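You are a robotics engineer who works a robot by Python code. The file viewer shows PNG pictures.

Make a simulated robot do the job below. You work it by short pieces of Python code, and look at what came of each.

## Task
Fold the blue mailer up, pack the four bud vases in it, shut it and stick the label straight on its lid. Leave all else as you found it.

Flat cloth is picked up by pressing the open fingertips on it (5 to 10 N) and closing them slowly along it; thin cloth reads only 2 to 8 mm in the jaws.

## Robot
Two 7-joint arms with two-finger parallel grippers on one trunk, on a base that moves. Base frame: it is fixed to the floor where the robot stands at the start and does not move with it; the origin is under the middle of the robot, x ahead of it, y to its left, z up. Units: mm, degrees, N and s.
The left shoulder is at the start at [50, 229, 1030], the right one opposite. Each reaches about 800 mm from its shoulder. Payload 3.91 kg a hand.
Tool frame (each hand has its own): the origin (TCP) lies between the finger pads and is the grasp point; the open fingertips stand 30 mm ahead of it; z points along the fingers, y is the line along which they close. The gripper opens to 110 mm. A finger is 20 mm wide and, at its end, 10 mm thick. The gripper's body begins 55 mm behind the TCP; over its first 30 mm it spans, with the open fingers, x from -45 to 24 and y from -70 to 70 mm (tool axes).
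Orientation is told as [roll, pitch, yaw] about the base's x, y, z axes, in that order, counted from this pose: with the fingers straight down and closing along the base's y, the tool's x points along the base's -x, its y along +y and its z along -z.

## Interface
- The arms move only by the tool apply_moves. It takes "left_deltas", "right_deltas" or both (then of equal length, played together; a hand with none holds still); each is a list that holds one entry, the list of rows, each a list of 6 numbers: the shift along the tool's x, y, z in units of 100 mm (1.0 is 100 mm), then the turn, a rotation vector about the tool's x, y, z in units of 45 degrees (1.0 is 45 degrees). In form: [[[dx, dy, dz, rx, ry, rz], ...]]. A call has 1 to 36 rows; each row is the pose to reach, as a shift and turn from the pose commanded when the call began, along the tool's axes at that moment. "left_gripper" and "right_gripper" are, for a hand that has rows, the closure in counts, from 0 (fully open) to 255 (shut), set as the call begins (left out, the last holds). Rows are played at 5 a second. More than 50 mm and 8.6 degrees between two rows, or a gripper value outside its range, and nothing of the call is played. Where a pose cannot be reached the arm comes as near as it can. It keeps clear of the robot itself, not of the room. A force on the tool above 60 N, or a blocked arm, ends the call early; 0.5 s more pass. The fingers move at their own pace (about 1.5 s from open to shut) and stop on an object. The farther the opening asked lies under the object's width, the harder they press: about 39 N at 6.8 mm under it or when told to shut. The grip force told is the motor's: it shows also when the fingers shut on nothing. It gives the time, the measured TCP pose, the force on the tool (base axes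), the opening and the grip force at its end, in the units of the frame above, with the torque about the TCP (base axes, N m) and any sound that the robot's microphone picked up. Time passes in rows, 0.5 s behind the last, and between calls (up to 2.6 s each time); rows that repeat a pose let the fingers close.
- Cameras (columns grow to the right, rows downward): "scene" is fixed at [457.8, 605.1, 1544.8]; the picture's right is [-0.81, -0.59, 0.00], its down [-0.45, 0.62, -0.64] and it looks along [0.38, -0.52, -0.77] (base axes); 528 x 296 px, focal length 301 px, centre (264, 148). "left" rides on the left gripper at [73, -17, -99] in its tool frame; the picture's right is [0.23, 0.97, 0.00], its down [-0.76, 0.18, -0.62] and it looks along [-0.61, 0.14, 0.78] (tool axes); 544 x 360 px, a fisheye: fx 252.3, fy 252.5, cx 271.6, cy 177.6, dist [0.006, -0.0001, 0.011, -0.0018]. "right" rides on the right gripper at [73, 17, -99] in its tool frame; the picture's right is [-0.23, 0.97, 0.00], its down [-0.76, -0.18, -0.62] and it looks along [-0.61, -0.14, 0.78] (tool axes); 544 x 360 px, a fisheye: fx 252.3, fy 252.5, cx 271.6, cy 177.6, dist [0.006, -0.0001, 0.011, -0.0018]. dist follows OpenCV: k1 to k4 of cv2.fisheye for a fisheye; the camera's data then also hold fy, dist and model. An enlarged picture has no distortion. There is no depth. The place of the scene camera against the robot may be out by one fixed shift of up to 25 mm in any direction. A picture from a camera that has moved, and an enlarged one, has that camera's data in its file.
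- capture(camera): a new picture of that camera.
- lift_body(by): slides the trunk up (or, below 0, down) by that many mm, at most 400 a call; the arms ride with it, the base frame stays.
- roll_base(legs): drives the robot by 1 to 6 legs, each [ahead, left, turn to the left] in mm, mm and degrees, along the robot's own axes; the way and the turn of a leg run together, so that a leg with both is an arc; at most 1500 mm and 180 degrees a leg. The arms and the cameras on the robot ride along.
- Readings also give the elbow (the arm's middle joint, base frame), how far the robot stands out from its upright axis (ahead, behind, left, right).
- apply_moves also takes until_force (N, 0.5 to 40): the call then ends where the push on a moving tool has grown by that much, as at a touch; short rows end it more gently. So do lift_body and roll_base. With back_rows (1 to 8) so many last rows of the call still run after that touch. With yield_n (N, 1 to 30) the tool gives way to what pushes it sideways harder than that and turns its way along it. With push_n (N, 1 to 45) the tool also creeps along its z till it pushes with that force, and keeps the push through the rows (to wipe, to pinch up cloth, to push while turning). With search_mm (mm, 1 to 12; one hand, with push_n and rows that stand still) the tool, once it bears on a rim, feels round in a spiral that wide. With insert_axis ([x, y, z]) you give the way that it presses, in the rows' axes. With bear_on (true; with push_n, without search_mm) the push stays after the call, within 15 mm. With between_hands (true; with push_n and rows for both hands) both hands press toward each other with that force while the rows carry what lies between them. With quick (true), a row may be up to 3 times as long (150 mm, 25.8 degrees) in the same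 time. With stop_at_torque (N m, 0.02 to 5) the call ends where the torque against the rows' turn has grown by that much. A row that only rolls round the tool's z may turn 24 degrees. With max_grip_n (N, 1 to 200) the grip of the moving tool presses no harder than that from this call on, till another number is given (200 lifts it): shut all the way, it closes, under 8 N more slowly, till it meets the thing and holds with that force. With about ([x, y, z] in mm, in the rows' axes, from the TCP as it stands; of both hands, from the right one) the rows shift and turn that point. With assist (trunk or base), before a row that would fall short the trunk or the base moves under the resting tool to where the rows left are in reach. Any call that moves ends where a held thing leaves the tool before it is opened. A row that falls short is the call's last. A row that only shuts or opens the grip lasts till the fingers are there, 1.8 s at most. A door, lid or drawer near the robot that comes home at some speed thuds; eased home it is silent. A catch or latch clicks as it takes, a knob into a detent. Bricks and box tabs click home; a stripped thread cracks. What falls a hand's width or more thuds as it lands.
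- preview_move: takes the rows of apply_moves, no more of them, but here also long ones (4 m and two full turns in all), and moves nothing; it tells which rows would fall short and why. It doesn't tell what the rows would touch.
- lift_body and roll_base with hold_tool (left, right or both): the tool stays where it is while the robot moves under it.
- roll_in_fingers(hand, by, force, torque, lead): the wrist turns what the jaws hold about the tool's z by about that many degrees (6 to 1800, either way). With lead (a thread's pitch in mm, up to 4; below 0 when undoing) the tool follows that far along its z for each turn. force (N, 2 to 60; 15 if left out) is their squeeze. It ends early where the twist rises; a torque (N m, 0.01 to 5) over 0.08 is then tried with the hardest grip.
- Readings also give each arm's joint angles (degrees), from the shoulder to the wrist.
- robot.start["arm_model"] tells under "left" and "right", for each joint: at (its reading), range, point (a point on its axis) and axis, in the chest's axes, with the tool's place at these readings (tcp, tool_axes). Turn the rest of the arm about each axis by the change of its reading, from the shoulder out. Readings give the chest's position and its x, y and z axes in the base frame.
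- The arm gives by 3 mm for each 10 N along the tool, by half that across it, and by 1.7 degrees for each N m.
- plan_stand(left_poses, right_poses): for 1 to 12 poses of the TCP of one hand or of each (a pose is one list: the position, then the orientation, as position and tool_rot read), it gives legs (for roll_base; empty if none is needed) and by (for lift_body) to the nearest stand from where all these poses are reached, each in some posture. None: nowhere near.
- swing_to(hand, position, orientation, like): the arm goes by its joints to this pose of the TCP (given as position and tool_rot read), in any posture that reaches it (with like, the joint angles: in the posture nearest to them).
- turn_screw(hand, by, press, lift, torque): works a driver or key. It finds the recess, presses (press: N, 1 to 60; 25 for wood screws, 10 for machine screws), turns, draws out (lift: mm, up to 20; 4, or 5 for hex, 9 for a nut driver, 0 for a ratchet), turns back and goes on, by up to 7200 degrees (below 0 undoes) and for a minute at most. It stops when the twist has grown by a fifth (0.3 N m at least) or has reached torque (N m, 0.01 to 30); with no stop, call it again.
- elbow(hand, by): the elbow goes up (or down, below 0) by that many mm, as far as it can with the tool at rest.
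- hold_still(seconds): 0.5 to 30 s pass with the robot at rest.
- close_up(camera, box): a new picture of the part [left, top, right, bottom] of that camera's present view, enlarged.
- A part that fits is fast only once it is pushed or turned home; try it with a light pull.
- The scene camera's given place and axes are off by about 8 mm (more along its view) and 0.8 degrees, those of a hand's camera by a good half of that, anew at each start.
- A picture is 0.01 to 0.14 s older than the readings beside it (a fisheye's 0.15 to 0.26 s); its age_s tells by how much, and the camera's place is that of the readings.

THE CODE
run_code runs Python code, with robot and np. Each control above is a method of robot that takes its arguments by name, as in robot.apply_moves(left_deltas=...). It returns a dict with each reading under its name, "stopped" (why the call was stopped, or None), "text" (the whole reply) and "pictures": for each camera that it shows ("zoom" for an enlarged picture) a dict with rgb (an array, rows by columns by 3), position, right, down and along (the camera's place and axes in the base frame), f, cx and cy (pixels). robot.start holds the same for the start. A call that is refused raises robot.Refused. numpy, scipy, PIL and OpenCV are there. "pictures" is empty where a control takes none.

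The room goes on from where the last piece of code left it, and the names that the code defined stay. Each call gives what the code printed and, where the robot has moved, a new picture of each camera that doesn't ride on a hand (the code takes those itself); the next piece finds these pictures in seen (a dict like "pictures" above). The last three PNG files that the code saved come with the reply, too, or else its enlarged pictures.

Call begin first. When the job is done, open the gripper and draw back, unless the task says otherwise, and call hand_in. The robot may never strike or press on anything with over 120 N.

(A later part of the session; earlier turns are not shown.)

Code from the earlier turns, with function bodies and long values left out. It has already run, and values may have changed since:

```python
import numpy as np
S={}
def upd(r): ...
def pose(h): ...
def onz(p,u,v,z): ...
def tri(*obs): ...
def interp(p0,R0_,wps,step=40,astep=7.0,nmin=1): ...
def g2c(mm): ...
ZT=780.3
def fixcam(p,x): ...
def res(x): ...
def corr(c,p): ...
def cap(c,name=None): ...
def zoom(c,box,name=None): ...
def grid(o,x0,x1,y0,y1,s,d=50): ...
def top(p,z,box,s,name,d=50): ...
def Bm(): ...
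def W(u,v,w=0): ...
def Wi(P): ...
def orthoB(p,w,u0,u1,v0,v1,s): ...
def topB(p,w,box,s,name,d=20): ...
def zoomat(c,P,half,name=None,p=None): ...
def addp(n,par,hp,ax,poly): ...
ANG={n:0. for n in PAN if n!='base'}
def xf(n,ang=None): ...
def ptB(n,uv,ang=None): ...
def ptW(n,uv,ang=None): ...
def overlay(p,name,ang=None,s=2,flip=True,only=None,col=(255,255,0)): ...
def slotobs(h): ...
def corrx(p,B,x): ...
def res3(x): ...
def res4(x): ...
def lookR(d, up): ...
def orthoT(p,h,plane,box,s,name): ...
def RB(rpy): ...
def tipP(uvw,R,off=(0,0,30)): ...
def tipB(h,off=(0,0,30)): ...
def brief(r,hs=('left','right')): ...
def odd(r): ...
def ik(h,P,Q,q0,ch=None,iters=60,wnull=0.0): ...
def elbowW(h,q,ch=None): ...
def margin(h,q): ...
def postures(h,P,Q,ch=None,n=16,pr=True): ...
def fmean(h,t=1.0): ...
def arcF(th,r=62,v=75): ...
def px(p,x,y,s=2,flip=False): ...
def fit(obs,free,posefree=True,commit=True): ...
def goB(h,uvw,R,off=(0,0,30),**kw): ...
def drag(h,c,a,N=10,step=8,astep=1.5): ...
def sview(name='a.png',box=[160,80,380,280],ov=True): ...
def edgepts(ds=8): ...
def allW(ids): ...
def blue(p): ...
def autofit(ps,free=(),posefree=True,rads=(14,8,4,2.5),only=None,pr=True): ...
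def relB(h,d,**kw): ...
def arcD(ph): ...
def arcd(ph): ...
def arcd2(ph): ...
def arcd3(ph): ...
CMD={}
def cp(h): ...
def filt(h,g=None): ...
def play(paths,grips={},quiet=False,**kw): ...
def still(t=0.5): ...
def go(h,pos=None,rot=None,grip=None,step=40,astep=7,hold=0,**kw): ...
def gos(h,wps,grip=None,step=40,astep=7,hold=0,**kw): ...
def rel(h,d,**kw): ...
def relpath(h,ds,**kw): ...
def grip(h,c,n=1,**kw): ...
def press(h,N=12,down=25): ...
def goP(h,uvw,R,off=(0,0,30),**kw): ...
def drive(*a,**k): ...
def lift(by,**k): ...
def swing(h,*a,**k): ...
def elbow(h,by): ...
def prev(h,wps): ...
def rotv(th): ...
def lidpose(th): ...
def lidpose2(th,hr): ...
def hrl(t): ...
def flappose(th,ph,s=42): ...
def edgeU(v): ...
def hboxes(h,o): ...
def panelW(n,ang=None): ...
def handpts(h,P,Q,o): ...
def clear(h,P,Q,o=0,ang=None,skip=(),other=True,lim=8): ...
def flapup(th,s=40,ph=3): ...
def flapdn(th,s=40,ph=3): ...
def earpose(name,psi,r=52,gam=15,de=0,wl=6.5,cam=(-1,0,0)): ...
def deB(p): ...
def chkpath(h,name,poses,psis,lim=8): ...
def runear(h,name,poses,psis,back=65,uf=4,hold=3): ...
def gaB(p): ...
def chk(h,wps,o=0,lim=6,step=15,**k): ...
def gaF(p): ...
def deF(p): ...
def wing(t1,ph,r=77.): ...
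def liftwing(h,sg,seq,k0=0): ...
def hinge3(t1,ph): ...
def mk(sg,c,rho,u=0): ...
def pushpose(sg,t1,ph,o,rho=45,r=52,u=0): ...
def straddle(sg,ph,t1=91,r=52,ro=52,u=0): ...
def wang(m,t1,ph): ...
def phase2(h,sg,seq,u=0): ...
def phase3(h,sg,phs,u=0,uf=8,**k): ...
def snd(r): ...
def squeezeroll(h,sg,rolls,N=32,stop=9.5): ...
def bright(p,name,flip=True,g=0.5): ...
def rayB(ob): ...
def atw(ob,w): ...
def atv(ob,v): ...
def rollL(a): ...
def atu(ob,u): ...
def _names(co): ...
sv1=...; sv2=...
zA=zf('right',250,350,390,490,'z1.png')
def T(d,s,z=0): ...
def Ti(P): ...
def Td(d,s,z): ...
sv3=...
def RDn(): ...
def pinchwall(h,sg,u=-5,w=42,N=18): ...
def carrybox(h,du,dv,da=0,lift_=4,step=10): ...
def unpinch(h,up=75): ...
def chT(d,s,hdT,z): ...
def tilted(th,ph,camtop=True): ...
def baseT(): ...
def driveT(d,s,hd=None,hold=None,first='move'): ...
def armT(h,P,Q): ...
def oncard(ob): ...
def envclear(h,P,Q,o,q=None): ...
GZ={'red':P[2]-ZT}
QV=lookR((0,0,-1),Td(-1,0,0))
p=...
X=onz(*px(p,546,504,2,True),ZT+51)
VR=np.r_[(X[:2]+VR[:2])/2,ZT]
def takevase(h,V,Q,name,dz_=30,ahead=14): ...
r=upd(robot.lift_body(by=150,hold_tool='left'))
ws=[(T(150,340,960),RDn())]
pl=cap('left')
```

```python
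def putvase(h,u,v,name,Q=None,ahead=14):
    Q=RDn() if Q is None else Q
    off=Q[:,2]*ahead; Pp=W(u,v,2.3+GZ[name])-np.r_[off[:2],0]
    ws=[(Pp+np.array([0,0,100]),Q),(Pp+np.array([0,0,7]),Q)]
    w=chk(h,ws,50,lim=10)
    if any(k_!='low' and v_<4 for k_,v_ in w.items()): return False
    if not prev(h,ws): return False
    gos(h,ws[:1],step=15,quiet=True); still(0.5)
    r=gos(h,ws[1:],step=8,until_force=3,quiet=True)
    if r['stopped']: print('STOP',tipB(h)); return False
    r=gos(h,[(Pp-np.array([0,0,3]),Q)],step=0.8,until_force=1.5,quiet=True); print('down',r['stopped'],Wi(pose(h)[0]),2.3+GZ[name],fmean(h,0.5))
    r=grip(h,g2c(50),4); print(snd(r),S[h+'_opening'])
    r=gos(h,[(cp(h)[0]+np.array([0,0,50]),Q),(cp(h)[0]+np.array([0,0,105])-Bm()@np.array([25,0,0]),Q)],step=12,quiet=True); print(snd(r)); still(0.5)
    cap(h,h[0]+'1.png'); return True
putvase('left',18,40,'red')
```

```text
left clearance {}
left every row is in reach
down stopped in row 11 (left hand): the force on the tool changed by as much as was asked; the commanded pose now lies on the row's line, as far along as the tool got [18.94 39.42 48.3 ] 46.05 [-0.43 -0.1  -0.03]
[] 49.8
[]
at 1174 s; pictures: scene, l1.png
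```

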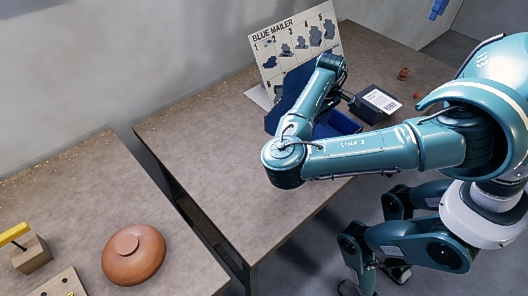

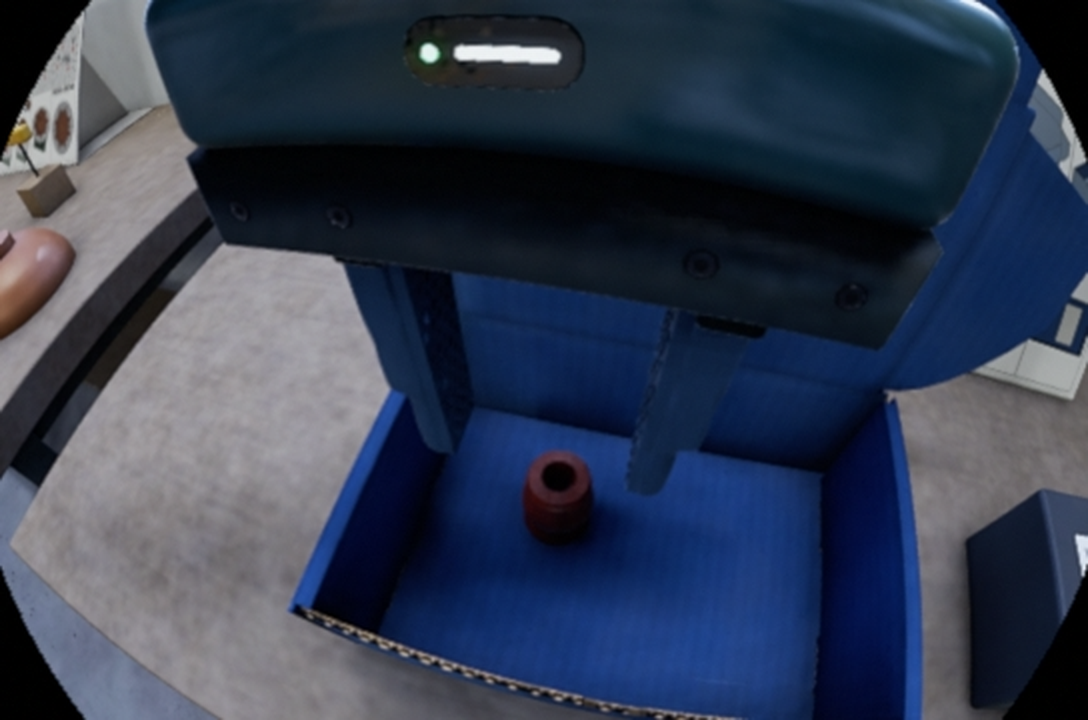

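```python
ws=[(T(120,120,1040),RDn()),(T(90,290,1110),lookR((0,0,-1),Td(-1,-0.4,0)))]
if prev('left',ws): gos('left',ws)
VB=np.array([583.6,-580,ZT]); QB=lookR((0,0,-1),Td(-1,0.3,0))
ws=[(VB+np.array([0,0,260]),QB),(VB+np.array([0,0,135]),QB)]
if prev('right',ws+[(VB+np.array([0,0,44]),QB)]): gos('right',ws,grip=g2c(60),step=25)
still(0.5); p=cap('right','r1.png')
```

```text
left every row is in reach
t=1176.6
  left: tipB=[-71.9 270.4 302.2] rot=[-0.1, 0.3, 7.9] F=[0.7, 0.9, 0.2] open=49.8 g=0.1 q=[76, 95, -50, 120, -75, 112, -128]
  [stops so far] 2
right every row is in reach
t=1180.0
  right: tipB=[  18.3 -563.3  106.2] rot=[-0.1, -0.1, -30.3] F=[0.2, 0.0, -0.3] open=60.1 g=0.1 q=[80, 71, -90, 97, -94, 81, -138]
  [stops so far] 2
at 1180 s; pictures: scene, r1.png
```

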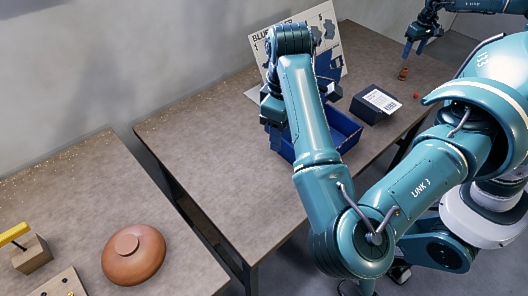

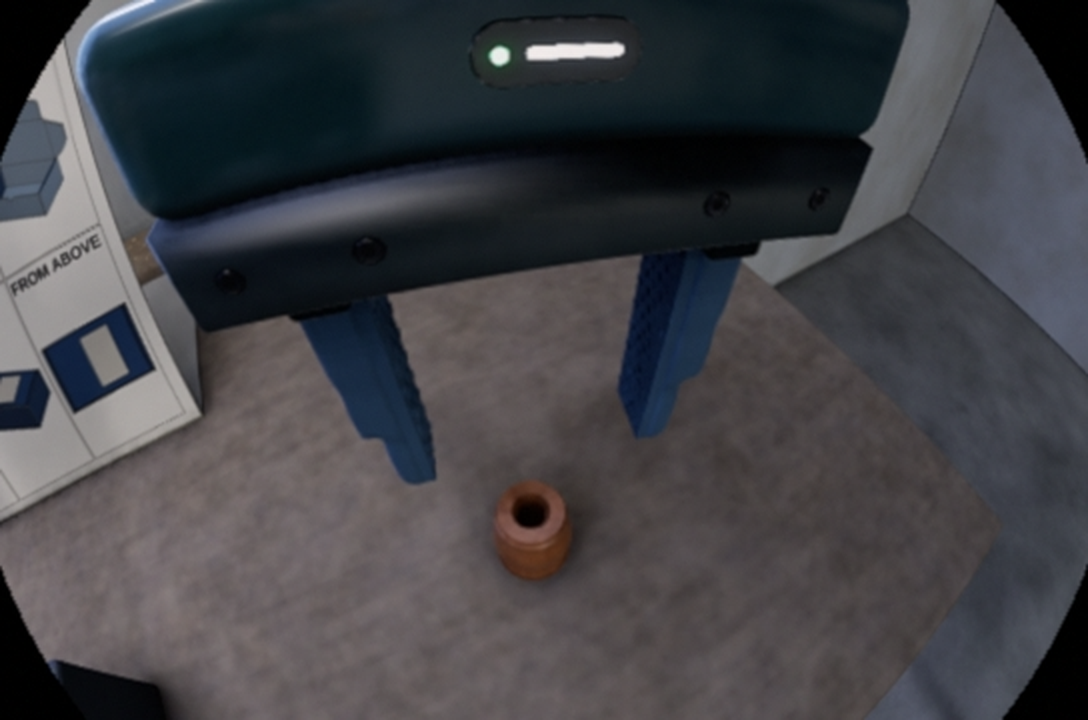

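```python
X=onz(*px(p,531,511,2,True),ZT+51); print(X,VB,tri(px(p,531,511,2,True),px(sv1,798,403,2,True),px(sv2,592,546,2,True),px(sv3,286,92)))
VB=np.r_[X[:2],ZT]
if takevase('right',VB,QB,'brown'):
    gos('right',[(cp('right')[0]+np.array([0,0,150]),QB)],step=20); print(GZ)
```

```text
[ 584.06 -577.57  831.3 ] [ 583.6 -580.   780.3] (array([ 583.71, -578.55,  830.45]), [1.0, 1.2, 2.3, 0.2])
33.8 10.2 [-0.04, -0.11, -0.12] []
t=1193.1
  right: tipB=[  17.3 -559.2  178.5] rot=[-0.1, -0.1, -30.6] F=[-0.3, 0.0, -0.9] open=33.8 g=9.8 q=[88, 72, -86, 99, -91, 92, -137]
  [stops so far] 2
{'red': np.float64(43.75), 'brown': np.float64(43.950000000000045)}
at 1193 s; pictures: scene, r1.png
```

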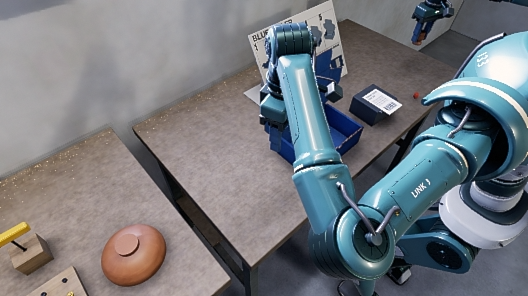

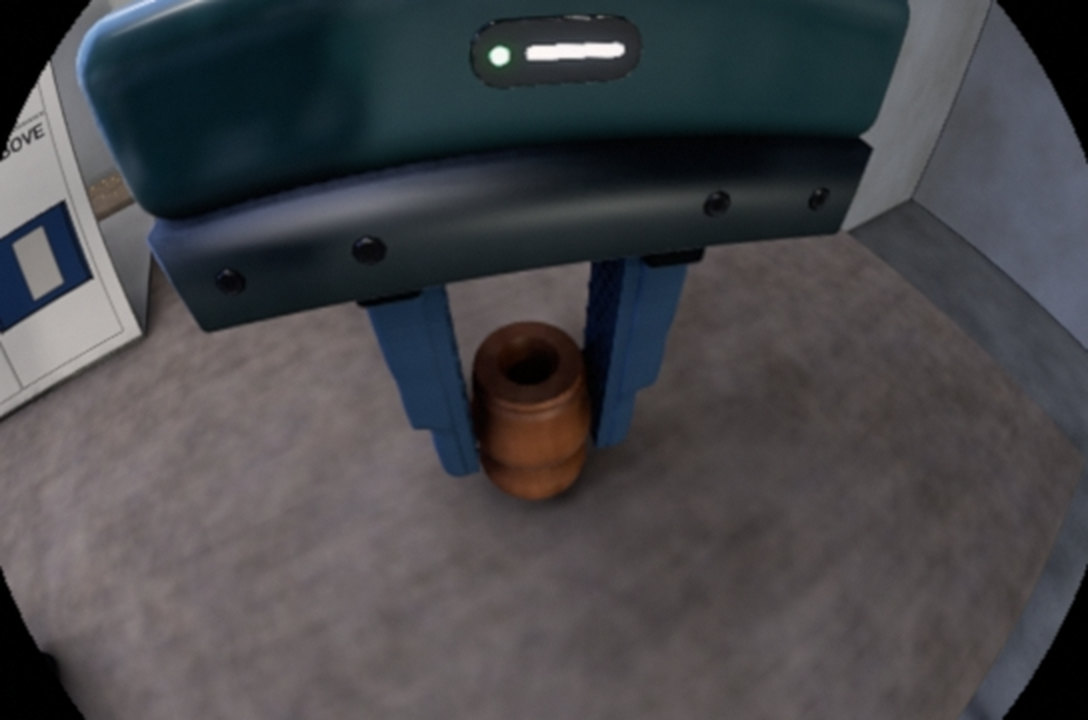

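```python
Qn=RDn(); ws=[(T(140,-400,985),Qn),(W(-25,-40,175),Qn)]
for P_,Q_ in ws+[(W(18,-40,46),Qn)]: print(envclear('right',P_,Q_,50))
chk('right',ws,34,lim=12)
if prev('right',ws):
    gos('right',ws,step=25); still(0.5); pr_=cap('right'); autofit([pr_],free=(),rads=(6,4,2.5)); print(Ti(np.array(S['right_elbow'])))
    putvase('right',18,-40,'brown')
```

```text
{'ik': 0.1}
{'ik': 0.0}
{'table': 16, 'arm-box': 9, 'ik': 0.0}
right clearance {}
right every row is in reach
t=1198.1
  right: tipB=[-21.3 -40.8 145.4] rot=[-0.1, 0.2, -11.6] F=[0.4, 0.1, -0.5] open=33.8 g=9.2 q=[85, -5, -90, 87, -95, 90, -92]
  [stops so far] 2
fit [679.78 -27.75] -11.42 {} n 162 med 0.1
[ 128.21 -323.25 1145.  ]
right clearance {}
right every row is in reach
down stopped in row 9 (right hand): the force on the tool changed by as much as was asked; the commanded pose now lies on the row's line, as far along as the tool got [ 16.93 -40.3   47.8 ] 46.25000000000004 [ 0.04 -0.43  0.77]
[] 49.7
[]
at 1212 s; pictures: scene, r1.png
```

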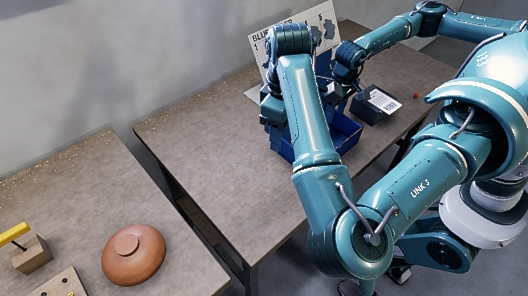

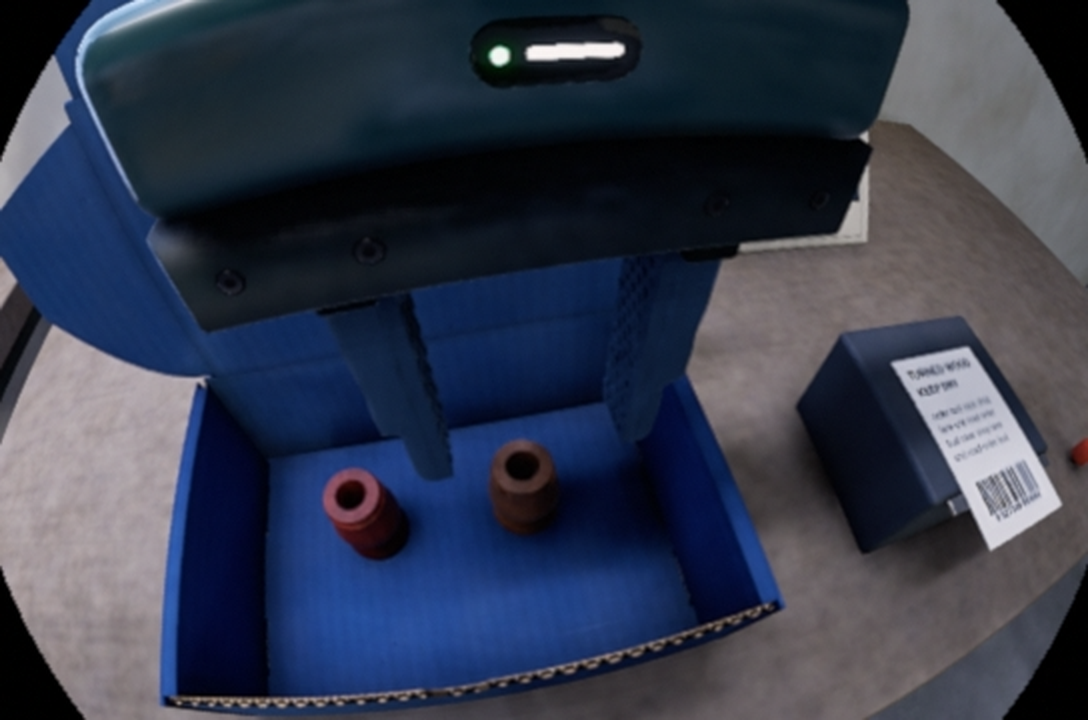

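```python
Qn=RDn(); ws=[(W(-30,-60,200),Qn),(T(130,-290,1000),Qn)]
gos('right',ws,step=30,quiet=True)
driveT(-220,-455,0)
def tiltdn(th,ph):   # camera on the underside
    t=np.radians(th);p=np.radians(ph); return lookR(Td(np.sin(t)*np.cos(p),-np.sin(t)*np.sin(p),-np.cos(t)),-Td(np.cos(p),-np.sin(p),1))
ws=[(T(400,-580,960),tiltdn(20,-10))]
if prev('right',ws):
    gos('right',ws,step=30)
    r=upd(robot.lift_body(by=-150,hold_tool='right')); CMD.clear(); print(r['stopped'],S['chest position'],Ti(pose('left')[0]))
    driveT(-218,-455,48,hold='right'); still(0.5); sv11=cap('right','r1.png')
```

```text
baseT [-221.66 -464.69   -0.2 ] None [] chest z 1174.5
   left T [  74.13  -37.7  1112.4 ] elbow [-176.49   77.95 1188.6 ] [82, 95, -56, 120, -76, 112, -128] 49.8
   right T [ 136.34 -614.62  998.6 ] elbow [  55.36 -908.31 1165.4 ] [88, 47, -85, 125, -89, 94, -106] 49.7
right every row is in reach
t=1220.4
  right: tipB=[ 214.4 -608.3  151.3] rot=[0.2, -19.9, -4.0] F=[0.1, 0.5, -0.8] open=49.7 g=0.1 q=[84, 24, -86, 72, -108, 73, -141]
  [stops so far] 2
None [185.2, -402.6, 1022.8] [ 74.38 -37.85 964.7 ]
baseT [-214.34 -454.65   48.9 ] None [] chest z 1022.5
   left T [-343.26   47.59  962.6 ] elbow [-595.16  -70.91 1037.  ] [77, 95, -52, 120, -75, 112, -128] 49.8
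   right T [ 401.59 -572.64  958.9 ] elbow [ 175.94 -811.46 1019.  ] [97, 105, -73, 114, -97, 98, -136] 49.7
at 1232 s; pictures: scene, r1.png
```

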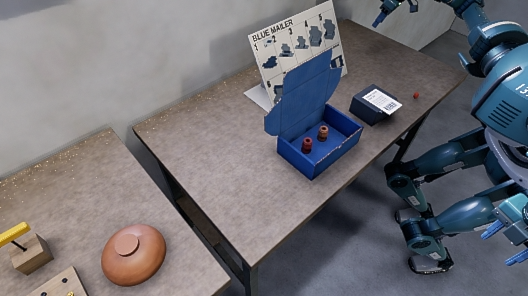

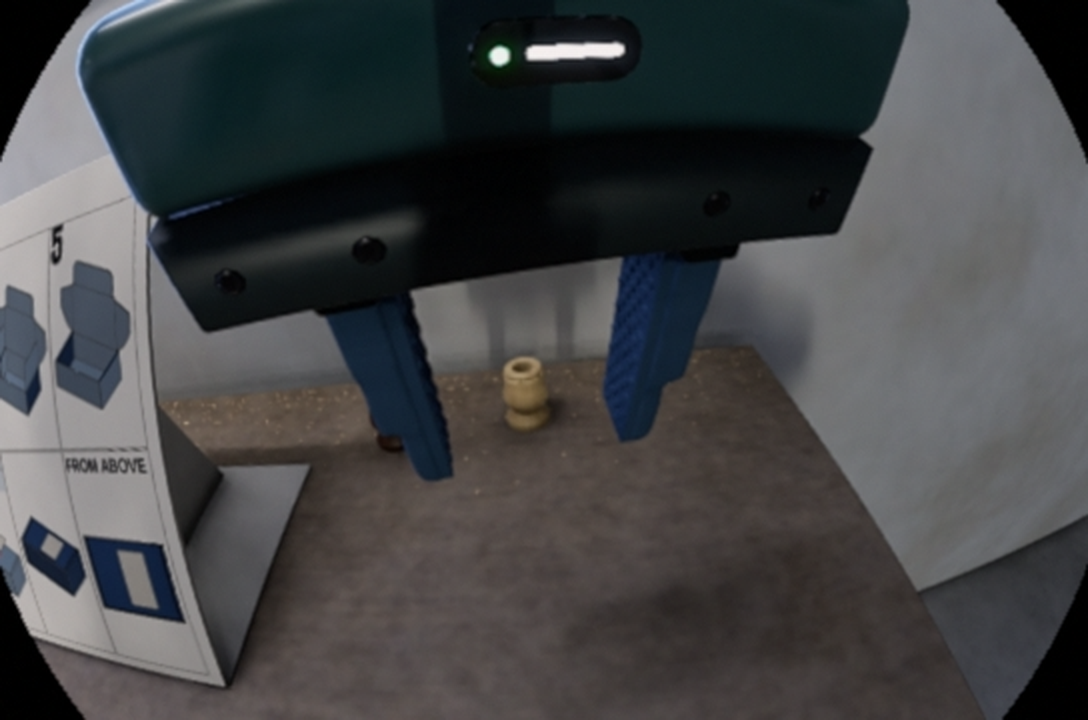

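```python
VY=tri(px(sv11,523,367,2,True),px(zA,695,252,2,True)); print(VY,Ti(VY[0]))
VD=onz(*px(zA,245,600,2,True),VY[0][2]); print(VD,Ti(VD))
print('card corners',Ti(onz(*px(sv11,224,687,2,True),ZT)),Ti(onz(*px(sv11,310,465,2,True),ZT+2)),'table back',Ti(onz(*px(sv11,600,361,2,True),ZT)))
VY=np.r_[VY[0][:2],ZT]; VD=np.r_[VD[:2],ZT]
QY=tiltdn(22,-4); Pg=VY+np.array([0,0,30])-QY[:,2]*14
ws=[(Pg-QY[:,2]*85,QY)]
for P_,Q_ in interp(*cp('right'),ws+[(Pg,QY)],50): print(Ti(P_).round(),envclear('right',P_,Q_,58))
if prev('right',ws+[(Pg,QY)]):
    gos('right',ws,grip=g2c(58),step=20); still(0.5); sv12=cap('right','r1.png')
```

```text
(array([ 974.44, -693.45,  826.22]), [0.0, 0.0]) [ 615.01 -556.82  826.22]
[ 984.29 -586.57  826.22] [ 599.09 -450.68  826.22]
card corners [ 374.71 -381.9   780.3 ] [ 563.73 -382.34  782.3 ] table back [ 687.82 -623.68  780.3 ]
[ 446. -569.  945.] {'ik': 0.0}
[ 490. -566.  931.] {'ik': 0.0}
[ 534. -563.  916.] {'ik': 0.0}
[ 578. -559.  902.] {'ik': 0.0}
[ 594. -558.  863.] {'ik': 0.0}
[ 610. -557.  823.] {'table': 11, 'ik': 0.0}
right every row is in reach
t=1234.3
  right: tipB=[ 393.9 -596.1   95.3] rot=[0.0, -21.8, -9.7] F=[-0.8, 0.1, -0.6] open=57.8 g=0.0 q=[89, 83, -77, 71, -105, 82, -148]
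  [stops so far] 2
at 1235 s; pictures: scene, r1.png
```

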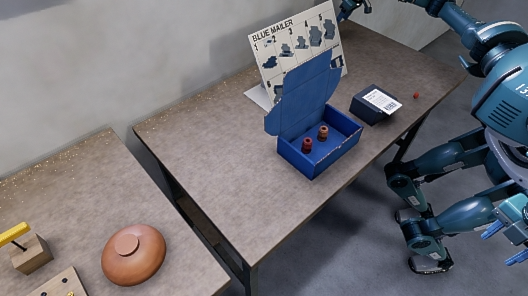

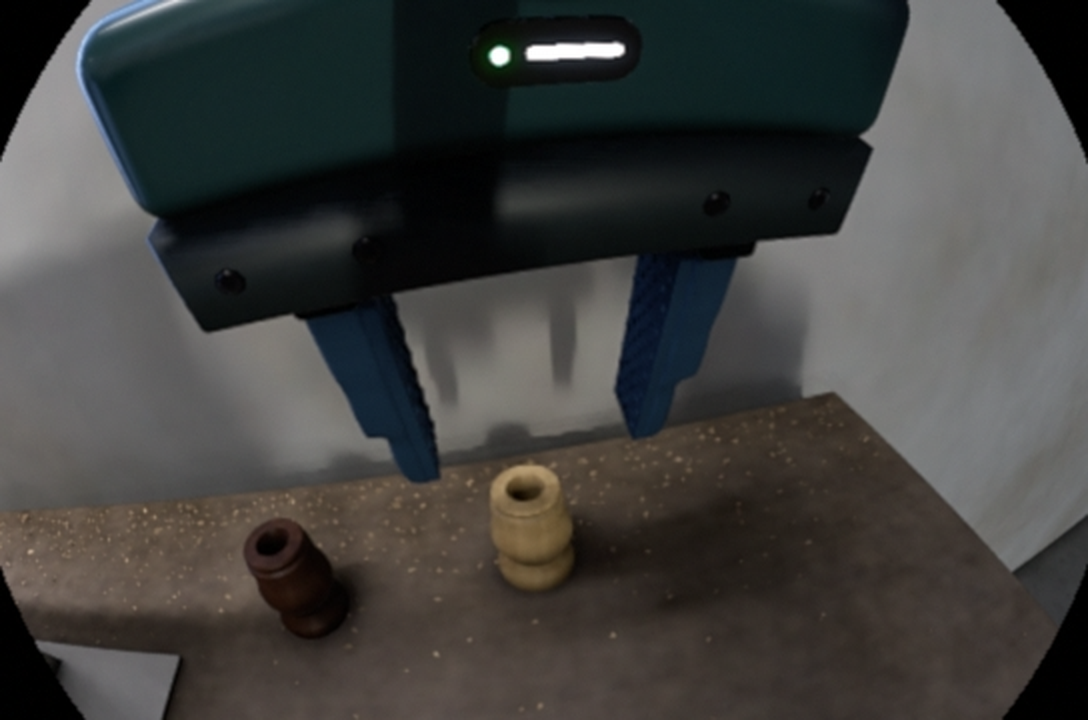

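```python
X=tri(px(sv12,524,486,2,True),px(sv11,523,367,2,True),px(zA,695,252,2,True)); print(X,Ti(X[0]),Ti(onz(*px(sv12,524,486,2,True),830.5)))
X2=tri(px(sv12,272,543,2,True),px(zA,245,600,2,True)); print(X2,Ti(X2[0]),Ti(onz(*px(sv12,272,543,2,True),830.5)))
VY=onz(*px(sv12,524,486,2,True),830.5); VY[2]=ZT; VD=onz(*px(sv12,272,543,2,True),830.5); VD[2]=ZT
takevase('right',VY,QY,'yellow'); print(GZ)
```

```text
(array([ 974.11, -692.9 ,  826.66]), [0.7, 0.5, 0.3]) [ 614.56 -556.37  826.66] [ 610.87 -555.61  830.5 ]
(array([ 981.43, -585.3 ,  828.24]), [0.2, 0.2]) [ 596.01 -450.13  828.24] [ 593.59 -451.98  830.5 ]
33.6 11.1 [0.04, -0.35, 0.32] []
{'red': np.float64(43.75), 'brown': np.float64(43.950000000000045), 'yellow': np.float64(42.73543047295129)}
at 1245 s; pictures: scene, r1.png
```

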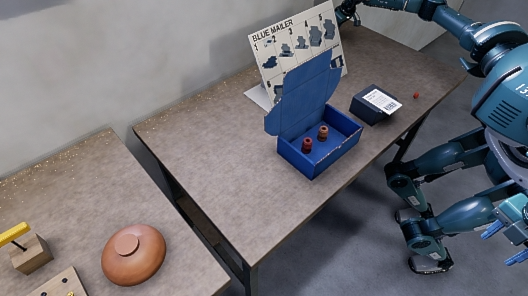

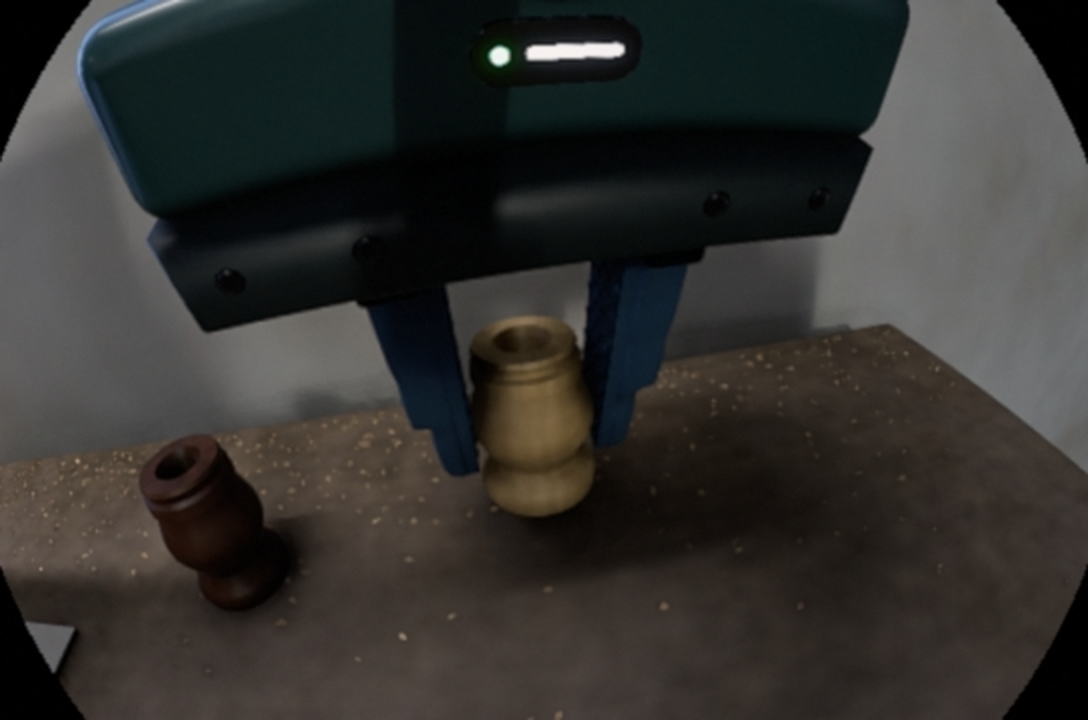

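```python
P,Q=cp('right'); gos('right',[(P+Td(-30,0,60),Q),(T(420,-560,965),tiltdn(22,-2))],step=20,quiet=True)
STAND=baseT().copy()
driveT(STAND[0]-290,STAND[1]); driveT(STAND[0]-290,STAND[1]+560); still(0.5)
pr_=cap('right'); autofit([pr_],free=(),rads=(6,4,2.5)); overlay(pr_,'r1.png'); print(tipB('right'))
```

```text
baseT [-506.23 -448.09   49.  ] None [] chest z 1019.2
   left T [-637.43   53.8   962.6 ] elbow [-886.73  -61.49 1031.2 ] [78, 95, -51, 120, -75, 112, -128] 49.8
   right T [ 129.04 -550.1   966.4 ] elbow [ -95.82 -785.84 1025.4 ] [91, 100, -68, 110, -100, 100, -126] 33.6
baseT [-508.05  116.48   48.3 ] None [] chest z 1019.1
   left T [-632.04  615.81  964.  ] elbow [-881.05  503.99 1033.4 ] [78, 95, -51, 120, -75, 112, -128] 49.8
   right T [128.18   0.49 965.9 ] elbow [ -96.15 -231.93 1026.6 ] [91, 100, -68, 110, -100, 100, -126] 33.6
fit [681.33 -27.62] -11.23 {} n 171 med 0.22
[-32.99 -16.97 157.73]
at 1255 s; pictures: scene, r1.png
```

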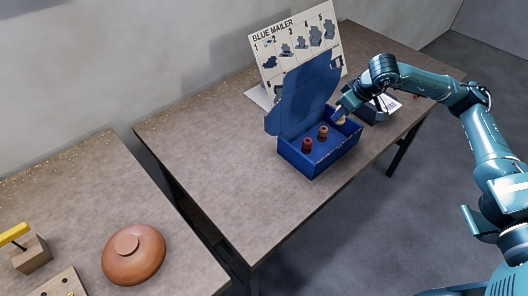

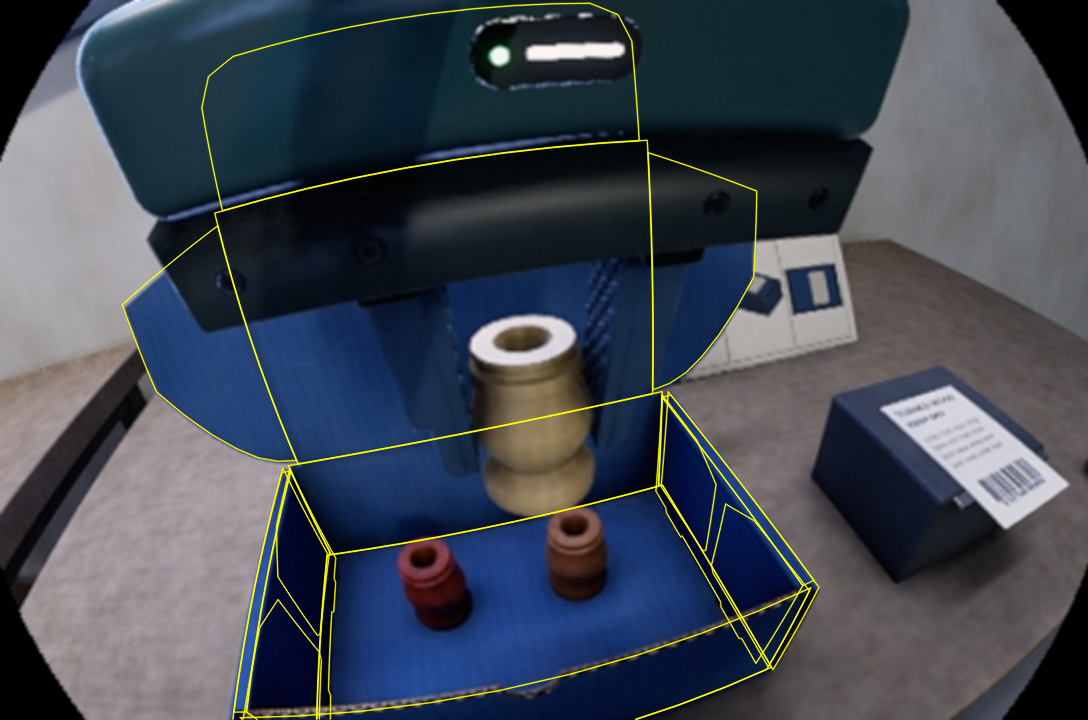

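```python
print(Wi(onz(*px(pr_,425,555,2,True),ZT+52)),Wi(onz(*px(pr_,573,523,2,True),ZT+52)))
def QtB(th): return Bm()@lookR((np.sin(np.radians(th)),0,-np.cos(np.radians(th))),(-1,0,-1))
putvase('right',-24,42,'yellow',QtB(22))
```

```text
[18.89 39.64 52.  ] [ 19.39 -39.65  52.  ]
right clearance {}
right every row is in reach
down stopped in row 11 (right hand): the force on the tool changed by as much as was asked; the commanded pose now lies on the row's line, as far along as the tool got [-30.25  42.34  43.7 ] 45.03543047295129 [ 0.25  0.   -0.11]
[] 49.6
[]
at 1269 s; pictures: scene, r1.png
```

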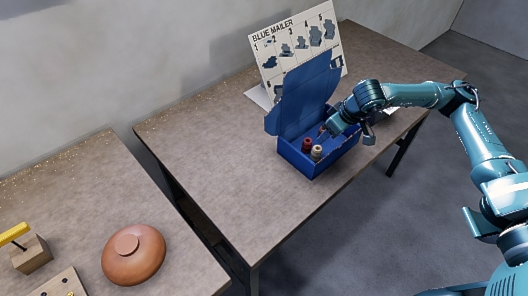

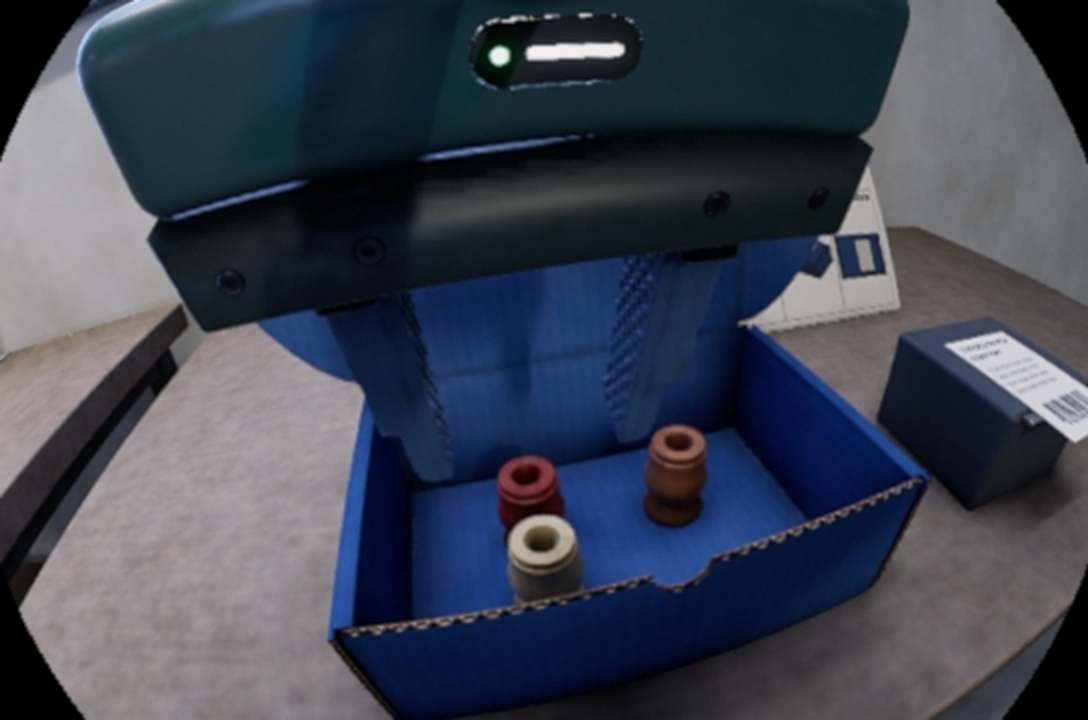

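```python
gos('right',[(T(120,0,975),tiltdn(22,-2))],step=20,quiet=True)
driveT(STAND[0]-290,STAND[1]); driveT(STAND[0],STAND[1],STAND[2])
QD=tiltdn(22,-22); Pg=VD+np.array([0,0,30])-QD[:,2]*14
ws=[(T(520,-540,930),QD),(Pg-QD[:,2]*85,QD)]
for P_,Q_ in interp(*cp('right'),ws+[(Pg,QD)],40): print(Ti(P_).round(),envclear('right',P_,Q_,58))
prev('right',ws+[(Pg,QD)])
```

```text
baseT [-492.22 -456.49   48.7 ] None [] chest z 1020.7
   left T [-618.41   43.85  962.1 ] elbow [-867.8   -70.64 1034.  ] [78, 95, -51, 120, -75, 112, -128] 49.8
   right T [ 135.31 -571.83  975.1 ] elbow [ -87.27 -805.98 1032.7 ] [86, 102, -61, 111, -98, 100, -127] 49.6
baseT [-217.27 -455.27   49.1 ] None [] chest z 1018.8
   left T [-349.19   45.73  963.4 ] elbow [-600.04  -70.36 1032.8 ] [78, 95, -51, 120, -75, 112, -128] 49.8
   right T [ 412.4  -566.38  974.3 ] elbow [ 189.68 -801.18 1032.4 ] [86, 101, -61, 111, -98, 100, -127] 49.6
[ 448. -558.  960.] {'ik': 0.0}
[ 484. -549.  945.] {'ik': 0.0}
[ 520. -540.  930.] {'ik': 0.1}
[ 533. -515.  921.] {'ik': 0.1}
[ 546. -491.  911.] {'ik': 0.1}
[ 559. -466.  902.] {'card:body': 25, 'ik': 0.0}
[ 569. -462.  876.] {'card:body': 33, 'ik': 0.0}
[ 579. -458.  850.] {'card:body': 43, 'table': 38, 'arm-card': 41, 'ik': 0.1}
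[ 589. -454.  823.] {'table': 11, 'arm-card': 39, 'ik': 0.2}
right every row is in reach
at 1276 s; pictures: scene
```

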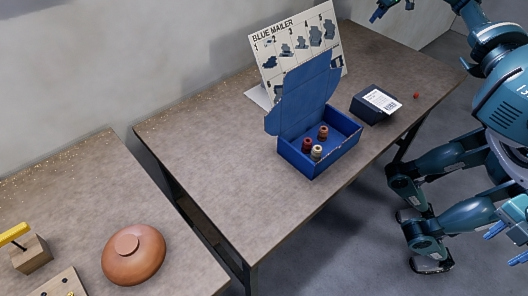

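```python
QD=tiltdn(22,-18); Pg=VD+np.array([0,0,30])-QD[:,2]*14
ws=[(T(550,-540,900),QD),(Pg-QD[:,2]*65,QD)]
for P_,Q_ in interp(*cp('right'),ws+[(Pg,QD)],40): print(Ti(P_).round(),envclear('right',P_,Q_,58))
gos('right',ws[:1],grip=g2c(58),step=20,quiet=True); gos('right',ws[1:],step=8,until_force=3); still(0.5); sv13=cap('right','r1.png')
```

```text
[ 447. -560.  956.] {'ik': 0.0}
[ 481. -553.  937.] {'ik': 0.0}
[ 516. -547.  919.] {'ik': 0.0}
[ 550. -540.  900.] {'ik': 0.2}
[ 555. -514.  895.] {'ik': 0.1}
[ 560. -487.  889.] {'ik': 0.2}
[ 565. -461.  884.] {'card:body': 27, 'arm-card': 44, 'ik': 0.0}
[ 577. -457.  853.] {'card:body': 38, 'table': 42, 'arm-card': 36, 'ik': 0.0}
[ 589. -454.  823.] {'table': 11, 'arm-card': 34, 'ik': 0.2}
t=1282.6
  right: tipB=[ 380.2 -496.3   75.9] rot=[0.2, -22.0, 4.3] F=[0.2, 0.5, -0.1] open=57.5 g=0.0 q=[78, 74, -66, 72, -107, 81, -152]
  [stops so far] 2
at 1283 s; pictures: scene, r1.png
```

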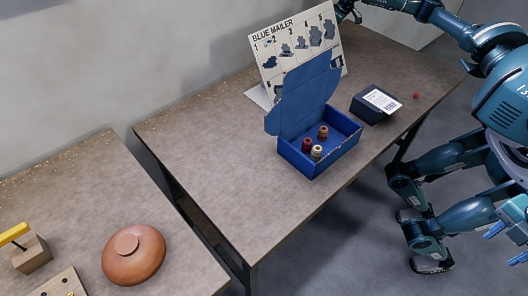

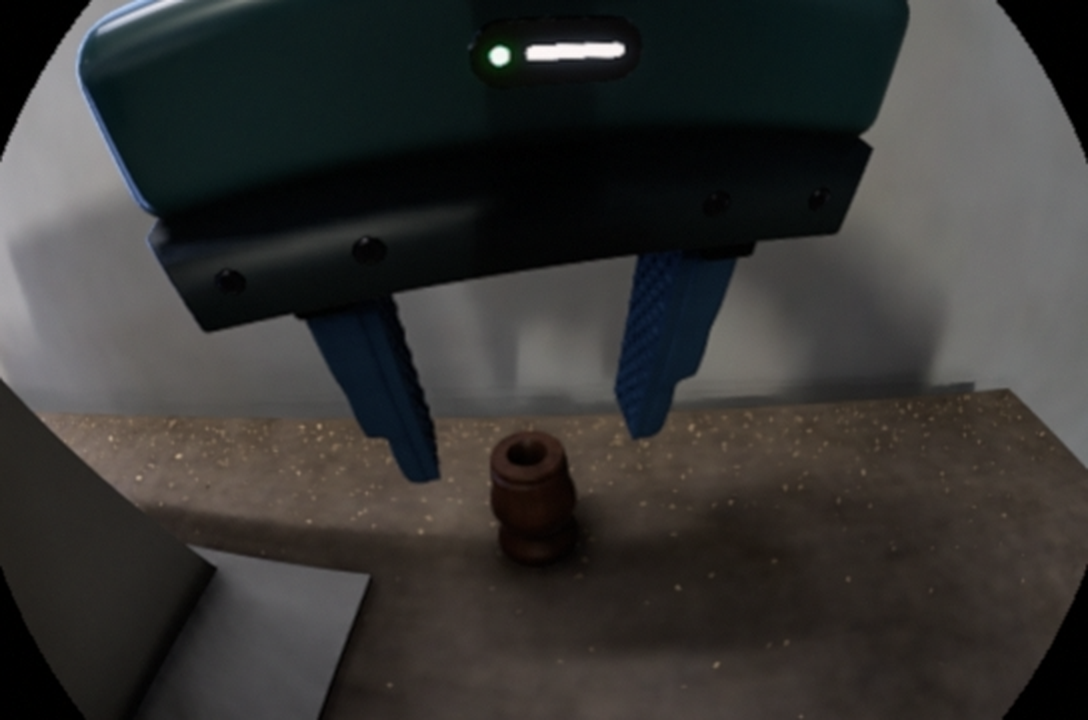

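```python
X=onz(*px(sv13,526,453,2,True),830); print(Ti(X),Ti(VD))
VD=np.r_[X[:2],ZT]
if takevase('right',VD,QD,'dark'):
    P,Q=cp('right'); gos('right',[(P+Td(-15,-80,20),Q),(T(500,-560,920),tiltdn(22,-8)),(T(420,-560,965),tiltdn(22,-2))],step=20); print(GZ)
```

```text
[ 594.66 -450.55  830.  ] [ 593.59 -451.98  780.3 ]
33.9 10.9 [0.3, -0.21, 0.25] []
t=1296.5
  right: tipB=[ 234.3 -589.3  158.5] rot=[-0.5, -21.9, -11.8] F=[0.0, -0.2, -1.1] open=33.9 g=11.3 q=[78, 100, -56, 110, -99, 98, -125]
  [stops so far] 2
{'red': np.float64(43.75), 'brown': np.float64(43.950000000000045), 'yellow': np.float64(42.73543047295129), 'dark': np.float64(42.960430472951316)}
at 1297 s; pictures: scene, r1.png
```

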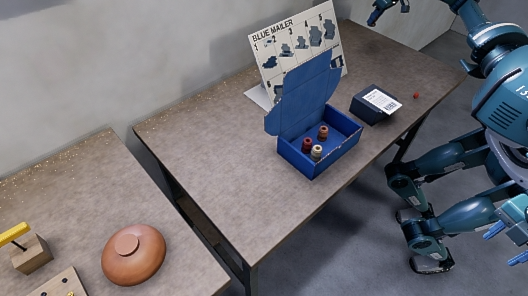

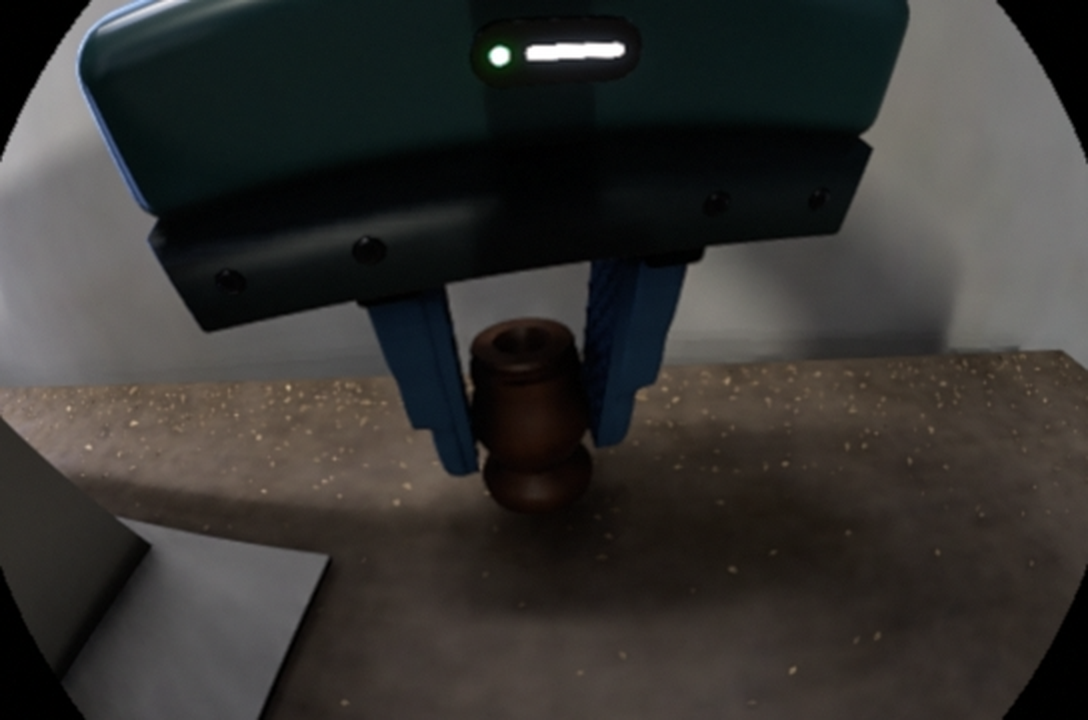

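```python
driveT(STAND[0]-290,STAND[1]); driveT(STAND[0]-290,STAND[1]+540); still(0.5)
pr_=cap('right'); autofit([pr_],free=(),rads=(6,4,2.5)); print(tipB('right'))
putvase('right',-23,-42,'dark',QtB(22))
```

```text
baseT [-508.52 -450.92   49.2 ] None [] chest z 1018.1
   left T [-639.05   44.04  963.1 ] elbow [-888.35  -72.49 1031.9 ] [80, 94, -53, 119, -75, 113, -128] 49.8
   right T [ 130.69 -555.15  966.3 ] elbow [ -91.77 -797.3  1037.6 ] [78, 100, -56, 110, -99, 98, -125] 33.9
baseT [-519.96   91.2    49.5 ] None [] chest z 1017.6
   left T [-651.83  590.77  963.1 ] elbow [-901.66  476.38 1033.1 ] [80, 94, -53, 119, -75, 113, -128] 49.8
   right T [117.67  -7.03 965.  ] elbow [-101.68 -248.84 1036.5 ] [78, 100, -56, 110, -99, 98, -125] 33.9
fit [679.09 -26.81] -11.6 {} n 172 med 0.24
[-41.15 -24.76 157.02]
right clearance {}
right every row is in reach
down stopped in row 11 (right hand): the force on the tool changed by as much as was asked; the commanded pose now lies on the row's line, as far along as the tool got [-29.64 -42.51  45.5 ] 45.26043047295131 [-0.06  0.11  0.53]
[] 49.6
[]
at 1317 s; pictures: scene, r1.png
```

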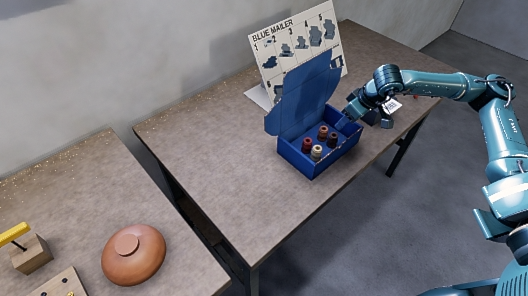

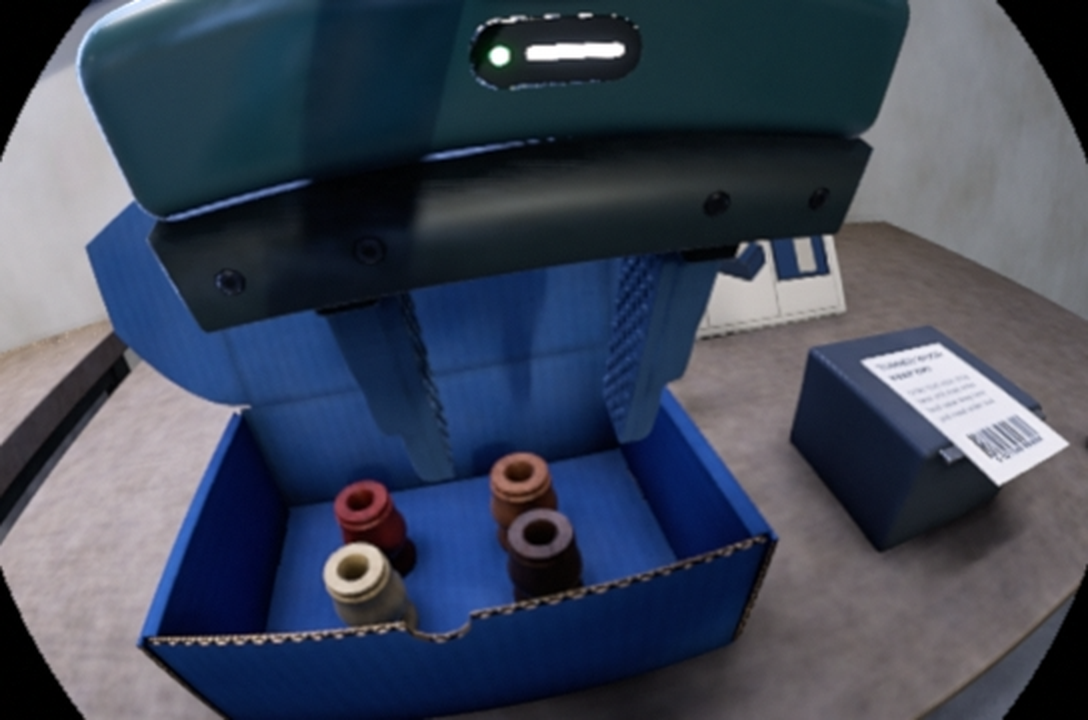

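```python
lift(215)
driveT(baseT()[0],20,2,first='turn')
print(S['trunk travel left (down, up)'])
def lidframe(al,ang=None):
    # origin on the lid hinge; columns: a (along the lid), v, b (inward normal), all in box coordinates; al = lean from vertical toward the front
    O=ptB('B',(154.3,0),ang); a=np.radians(al)
    return O,np.array([-np.sin(a),0,np.cos(a)]),np.array([-np.cos(a),0,-np.sin(a)])
print(ptB('B',(154.3,0)),ptB('lid',(304,0)),ptB('tuck',(376,0)),ptB('F',(-154.3,0)),ANG)
```

```text
chest [26.6, 207.6, 1232.7] None
baseT [-518.15   19.67    1.9 ] None [] chest z 1231.2
   left T [-241.22  454.69 1177.2 ] elbow [-493.29  561.13 1243.6 ] [80, 94, -52, 119, -75, 113, -128] 49.8
   right T [-175.23 -528.35 1146.4 ] elbow [-515.97 -511.54 1261.6 ] [73, 106, -59, 112, -98, 89, -126] 49.6
[-452.0, 51.0]
[80.38  0.   79.39] [ 88.22   0.   228.89] [ 91.99   0.   300.79] [-76.3   0.   79.5] {'F': 90, 'eFL': 90, 'eFR': 90, 'B': 87, 'eBL': 90, 'eBR': 90, 'L': 90, 'sL': 89.5, 'iL': 89.5, 'R': 90, 'sR': 89.5, 'iR': 89.5, 'lid': 0, 'dL': 3, 'dR': 0.0, 'tuck': 0.0}
at 1324 s; pictures: scene
```

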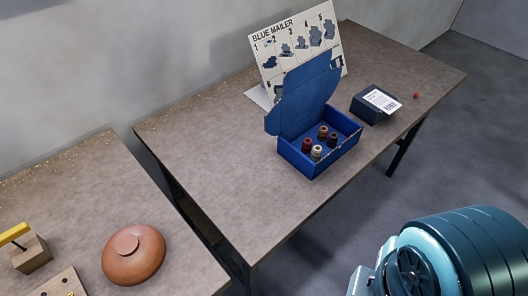

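```python
driveT(-300,20,None)
QL=lookR((0,0,-1),Td(-0.75,0.65,0)); QR=lookR((0,0,-1),Td(-0.75,-0.65,0))
wl=[(W(-90,250,290),Bm()@lookR((0.15,-0.1,-1),(-1,0.25,0)))]; wr=[(W(-90,-250,290),Bm()@lookR((0.15,0.1,-1),(-1,-0.25,0)))]
if prev('left',wl) and prev('right',wr):
    play({'left':interp(*cp('left'),wl,30),'right':interp(*cp('right'),wr,30)},{'left':0,'right':0})
still(0.5); pl=cap('left'); pr_=cap('right'); zs=zoom('scene',[225,40,405,190])
autofit([pl,pr_],free=('B','lid','F'),rads=(5,3,2)); overlay(pl,'l1.png'); overlay(pr_,'r1.png'); overlay(zs,'z1.png',flip=False);
```

```text
baseT [-302.33   22.23    2.3 ] None [] chest z 1231.2
   left T [ -20.62  457.9  1177.4 ] elbow [-275.23  564.65 1247.3 ] [80, 94, -52, 119, -75, 113, -128] 49.8
   right T [  47.07 -525.75 1146.  ] elbow [-295.46 -511.75 1262.5 ] [73, 106, -59, 112, -98, 89, -126] 49.6
left every row is in reach
right every row is in reach
t=1328.9
  left: tipB=[-86.3 246.6 262. ] rot=[-3.5, -9.6, -24.9] F=[-0.4, -0.4, -0.5] open=110.0 g=0.0 q=[70, 64, -63, 128, -96, 93, -132]
  right: tipB=[ -85.  -246.9  258.6] rot=[3.6, -9.7, 1.8] F=[0.6, -0.2, -0.5] open=110.2 g=0.1 q=[67, 70, -60, 127, -95, 92, -140]
  [stops so far] 2
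fit [679.82 -27.35] -11.51 {'B': (87.5, 15), 'lid': (-0.5, 8), 'F': (89.1, 85)} n 417 med 0.09
at 1329 s; pictures: scene, l1.png, r1.png, z1.png
```

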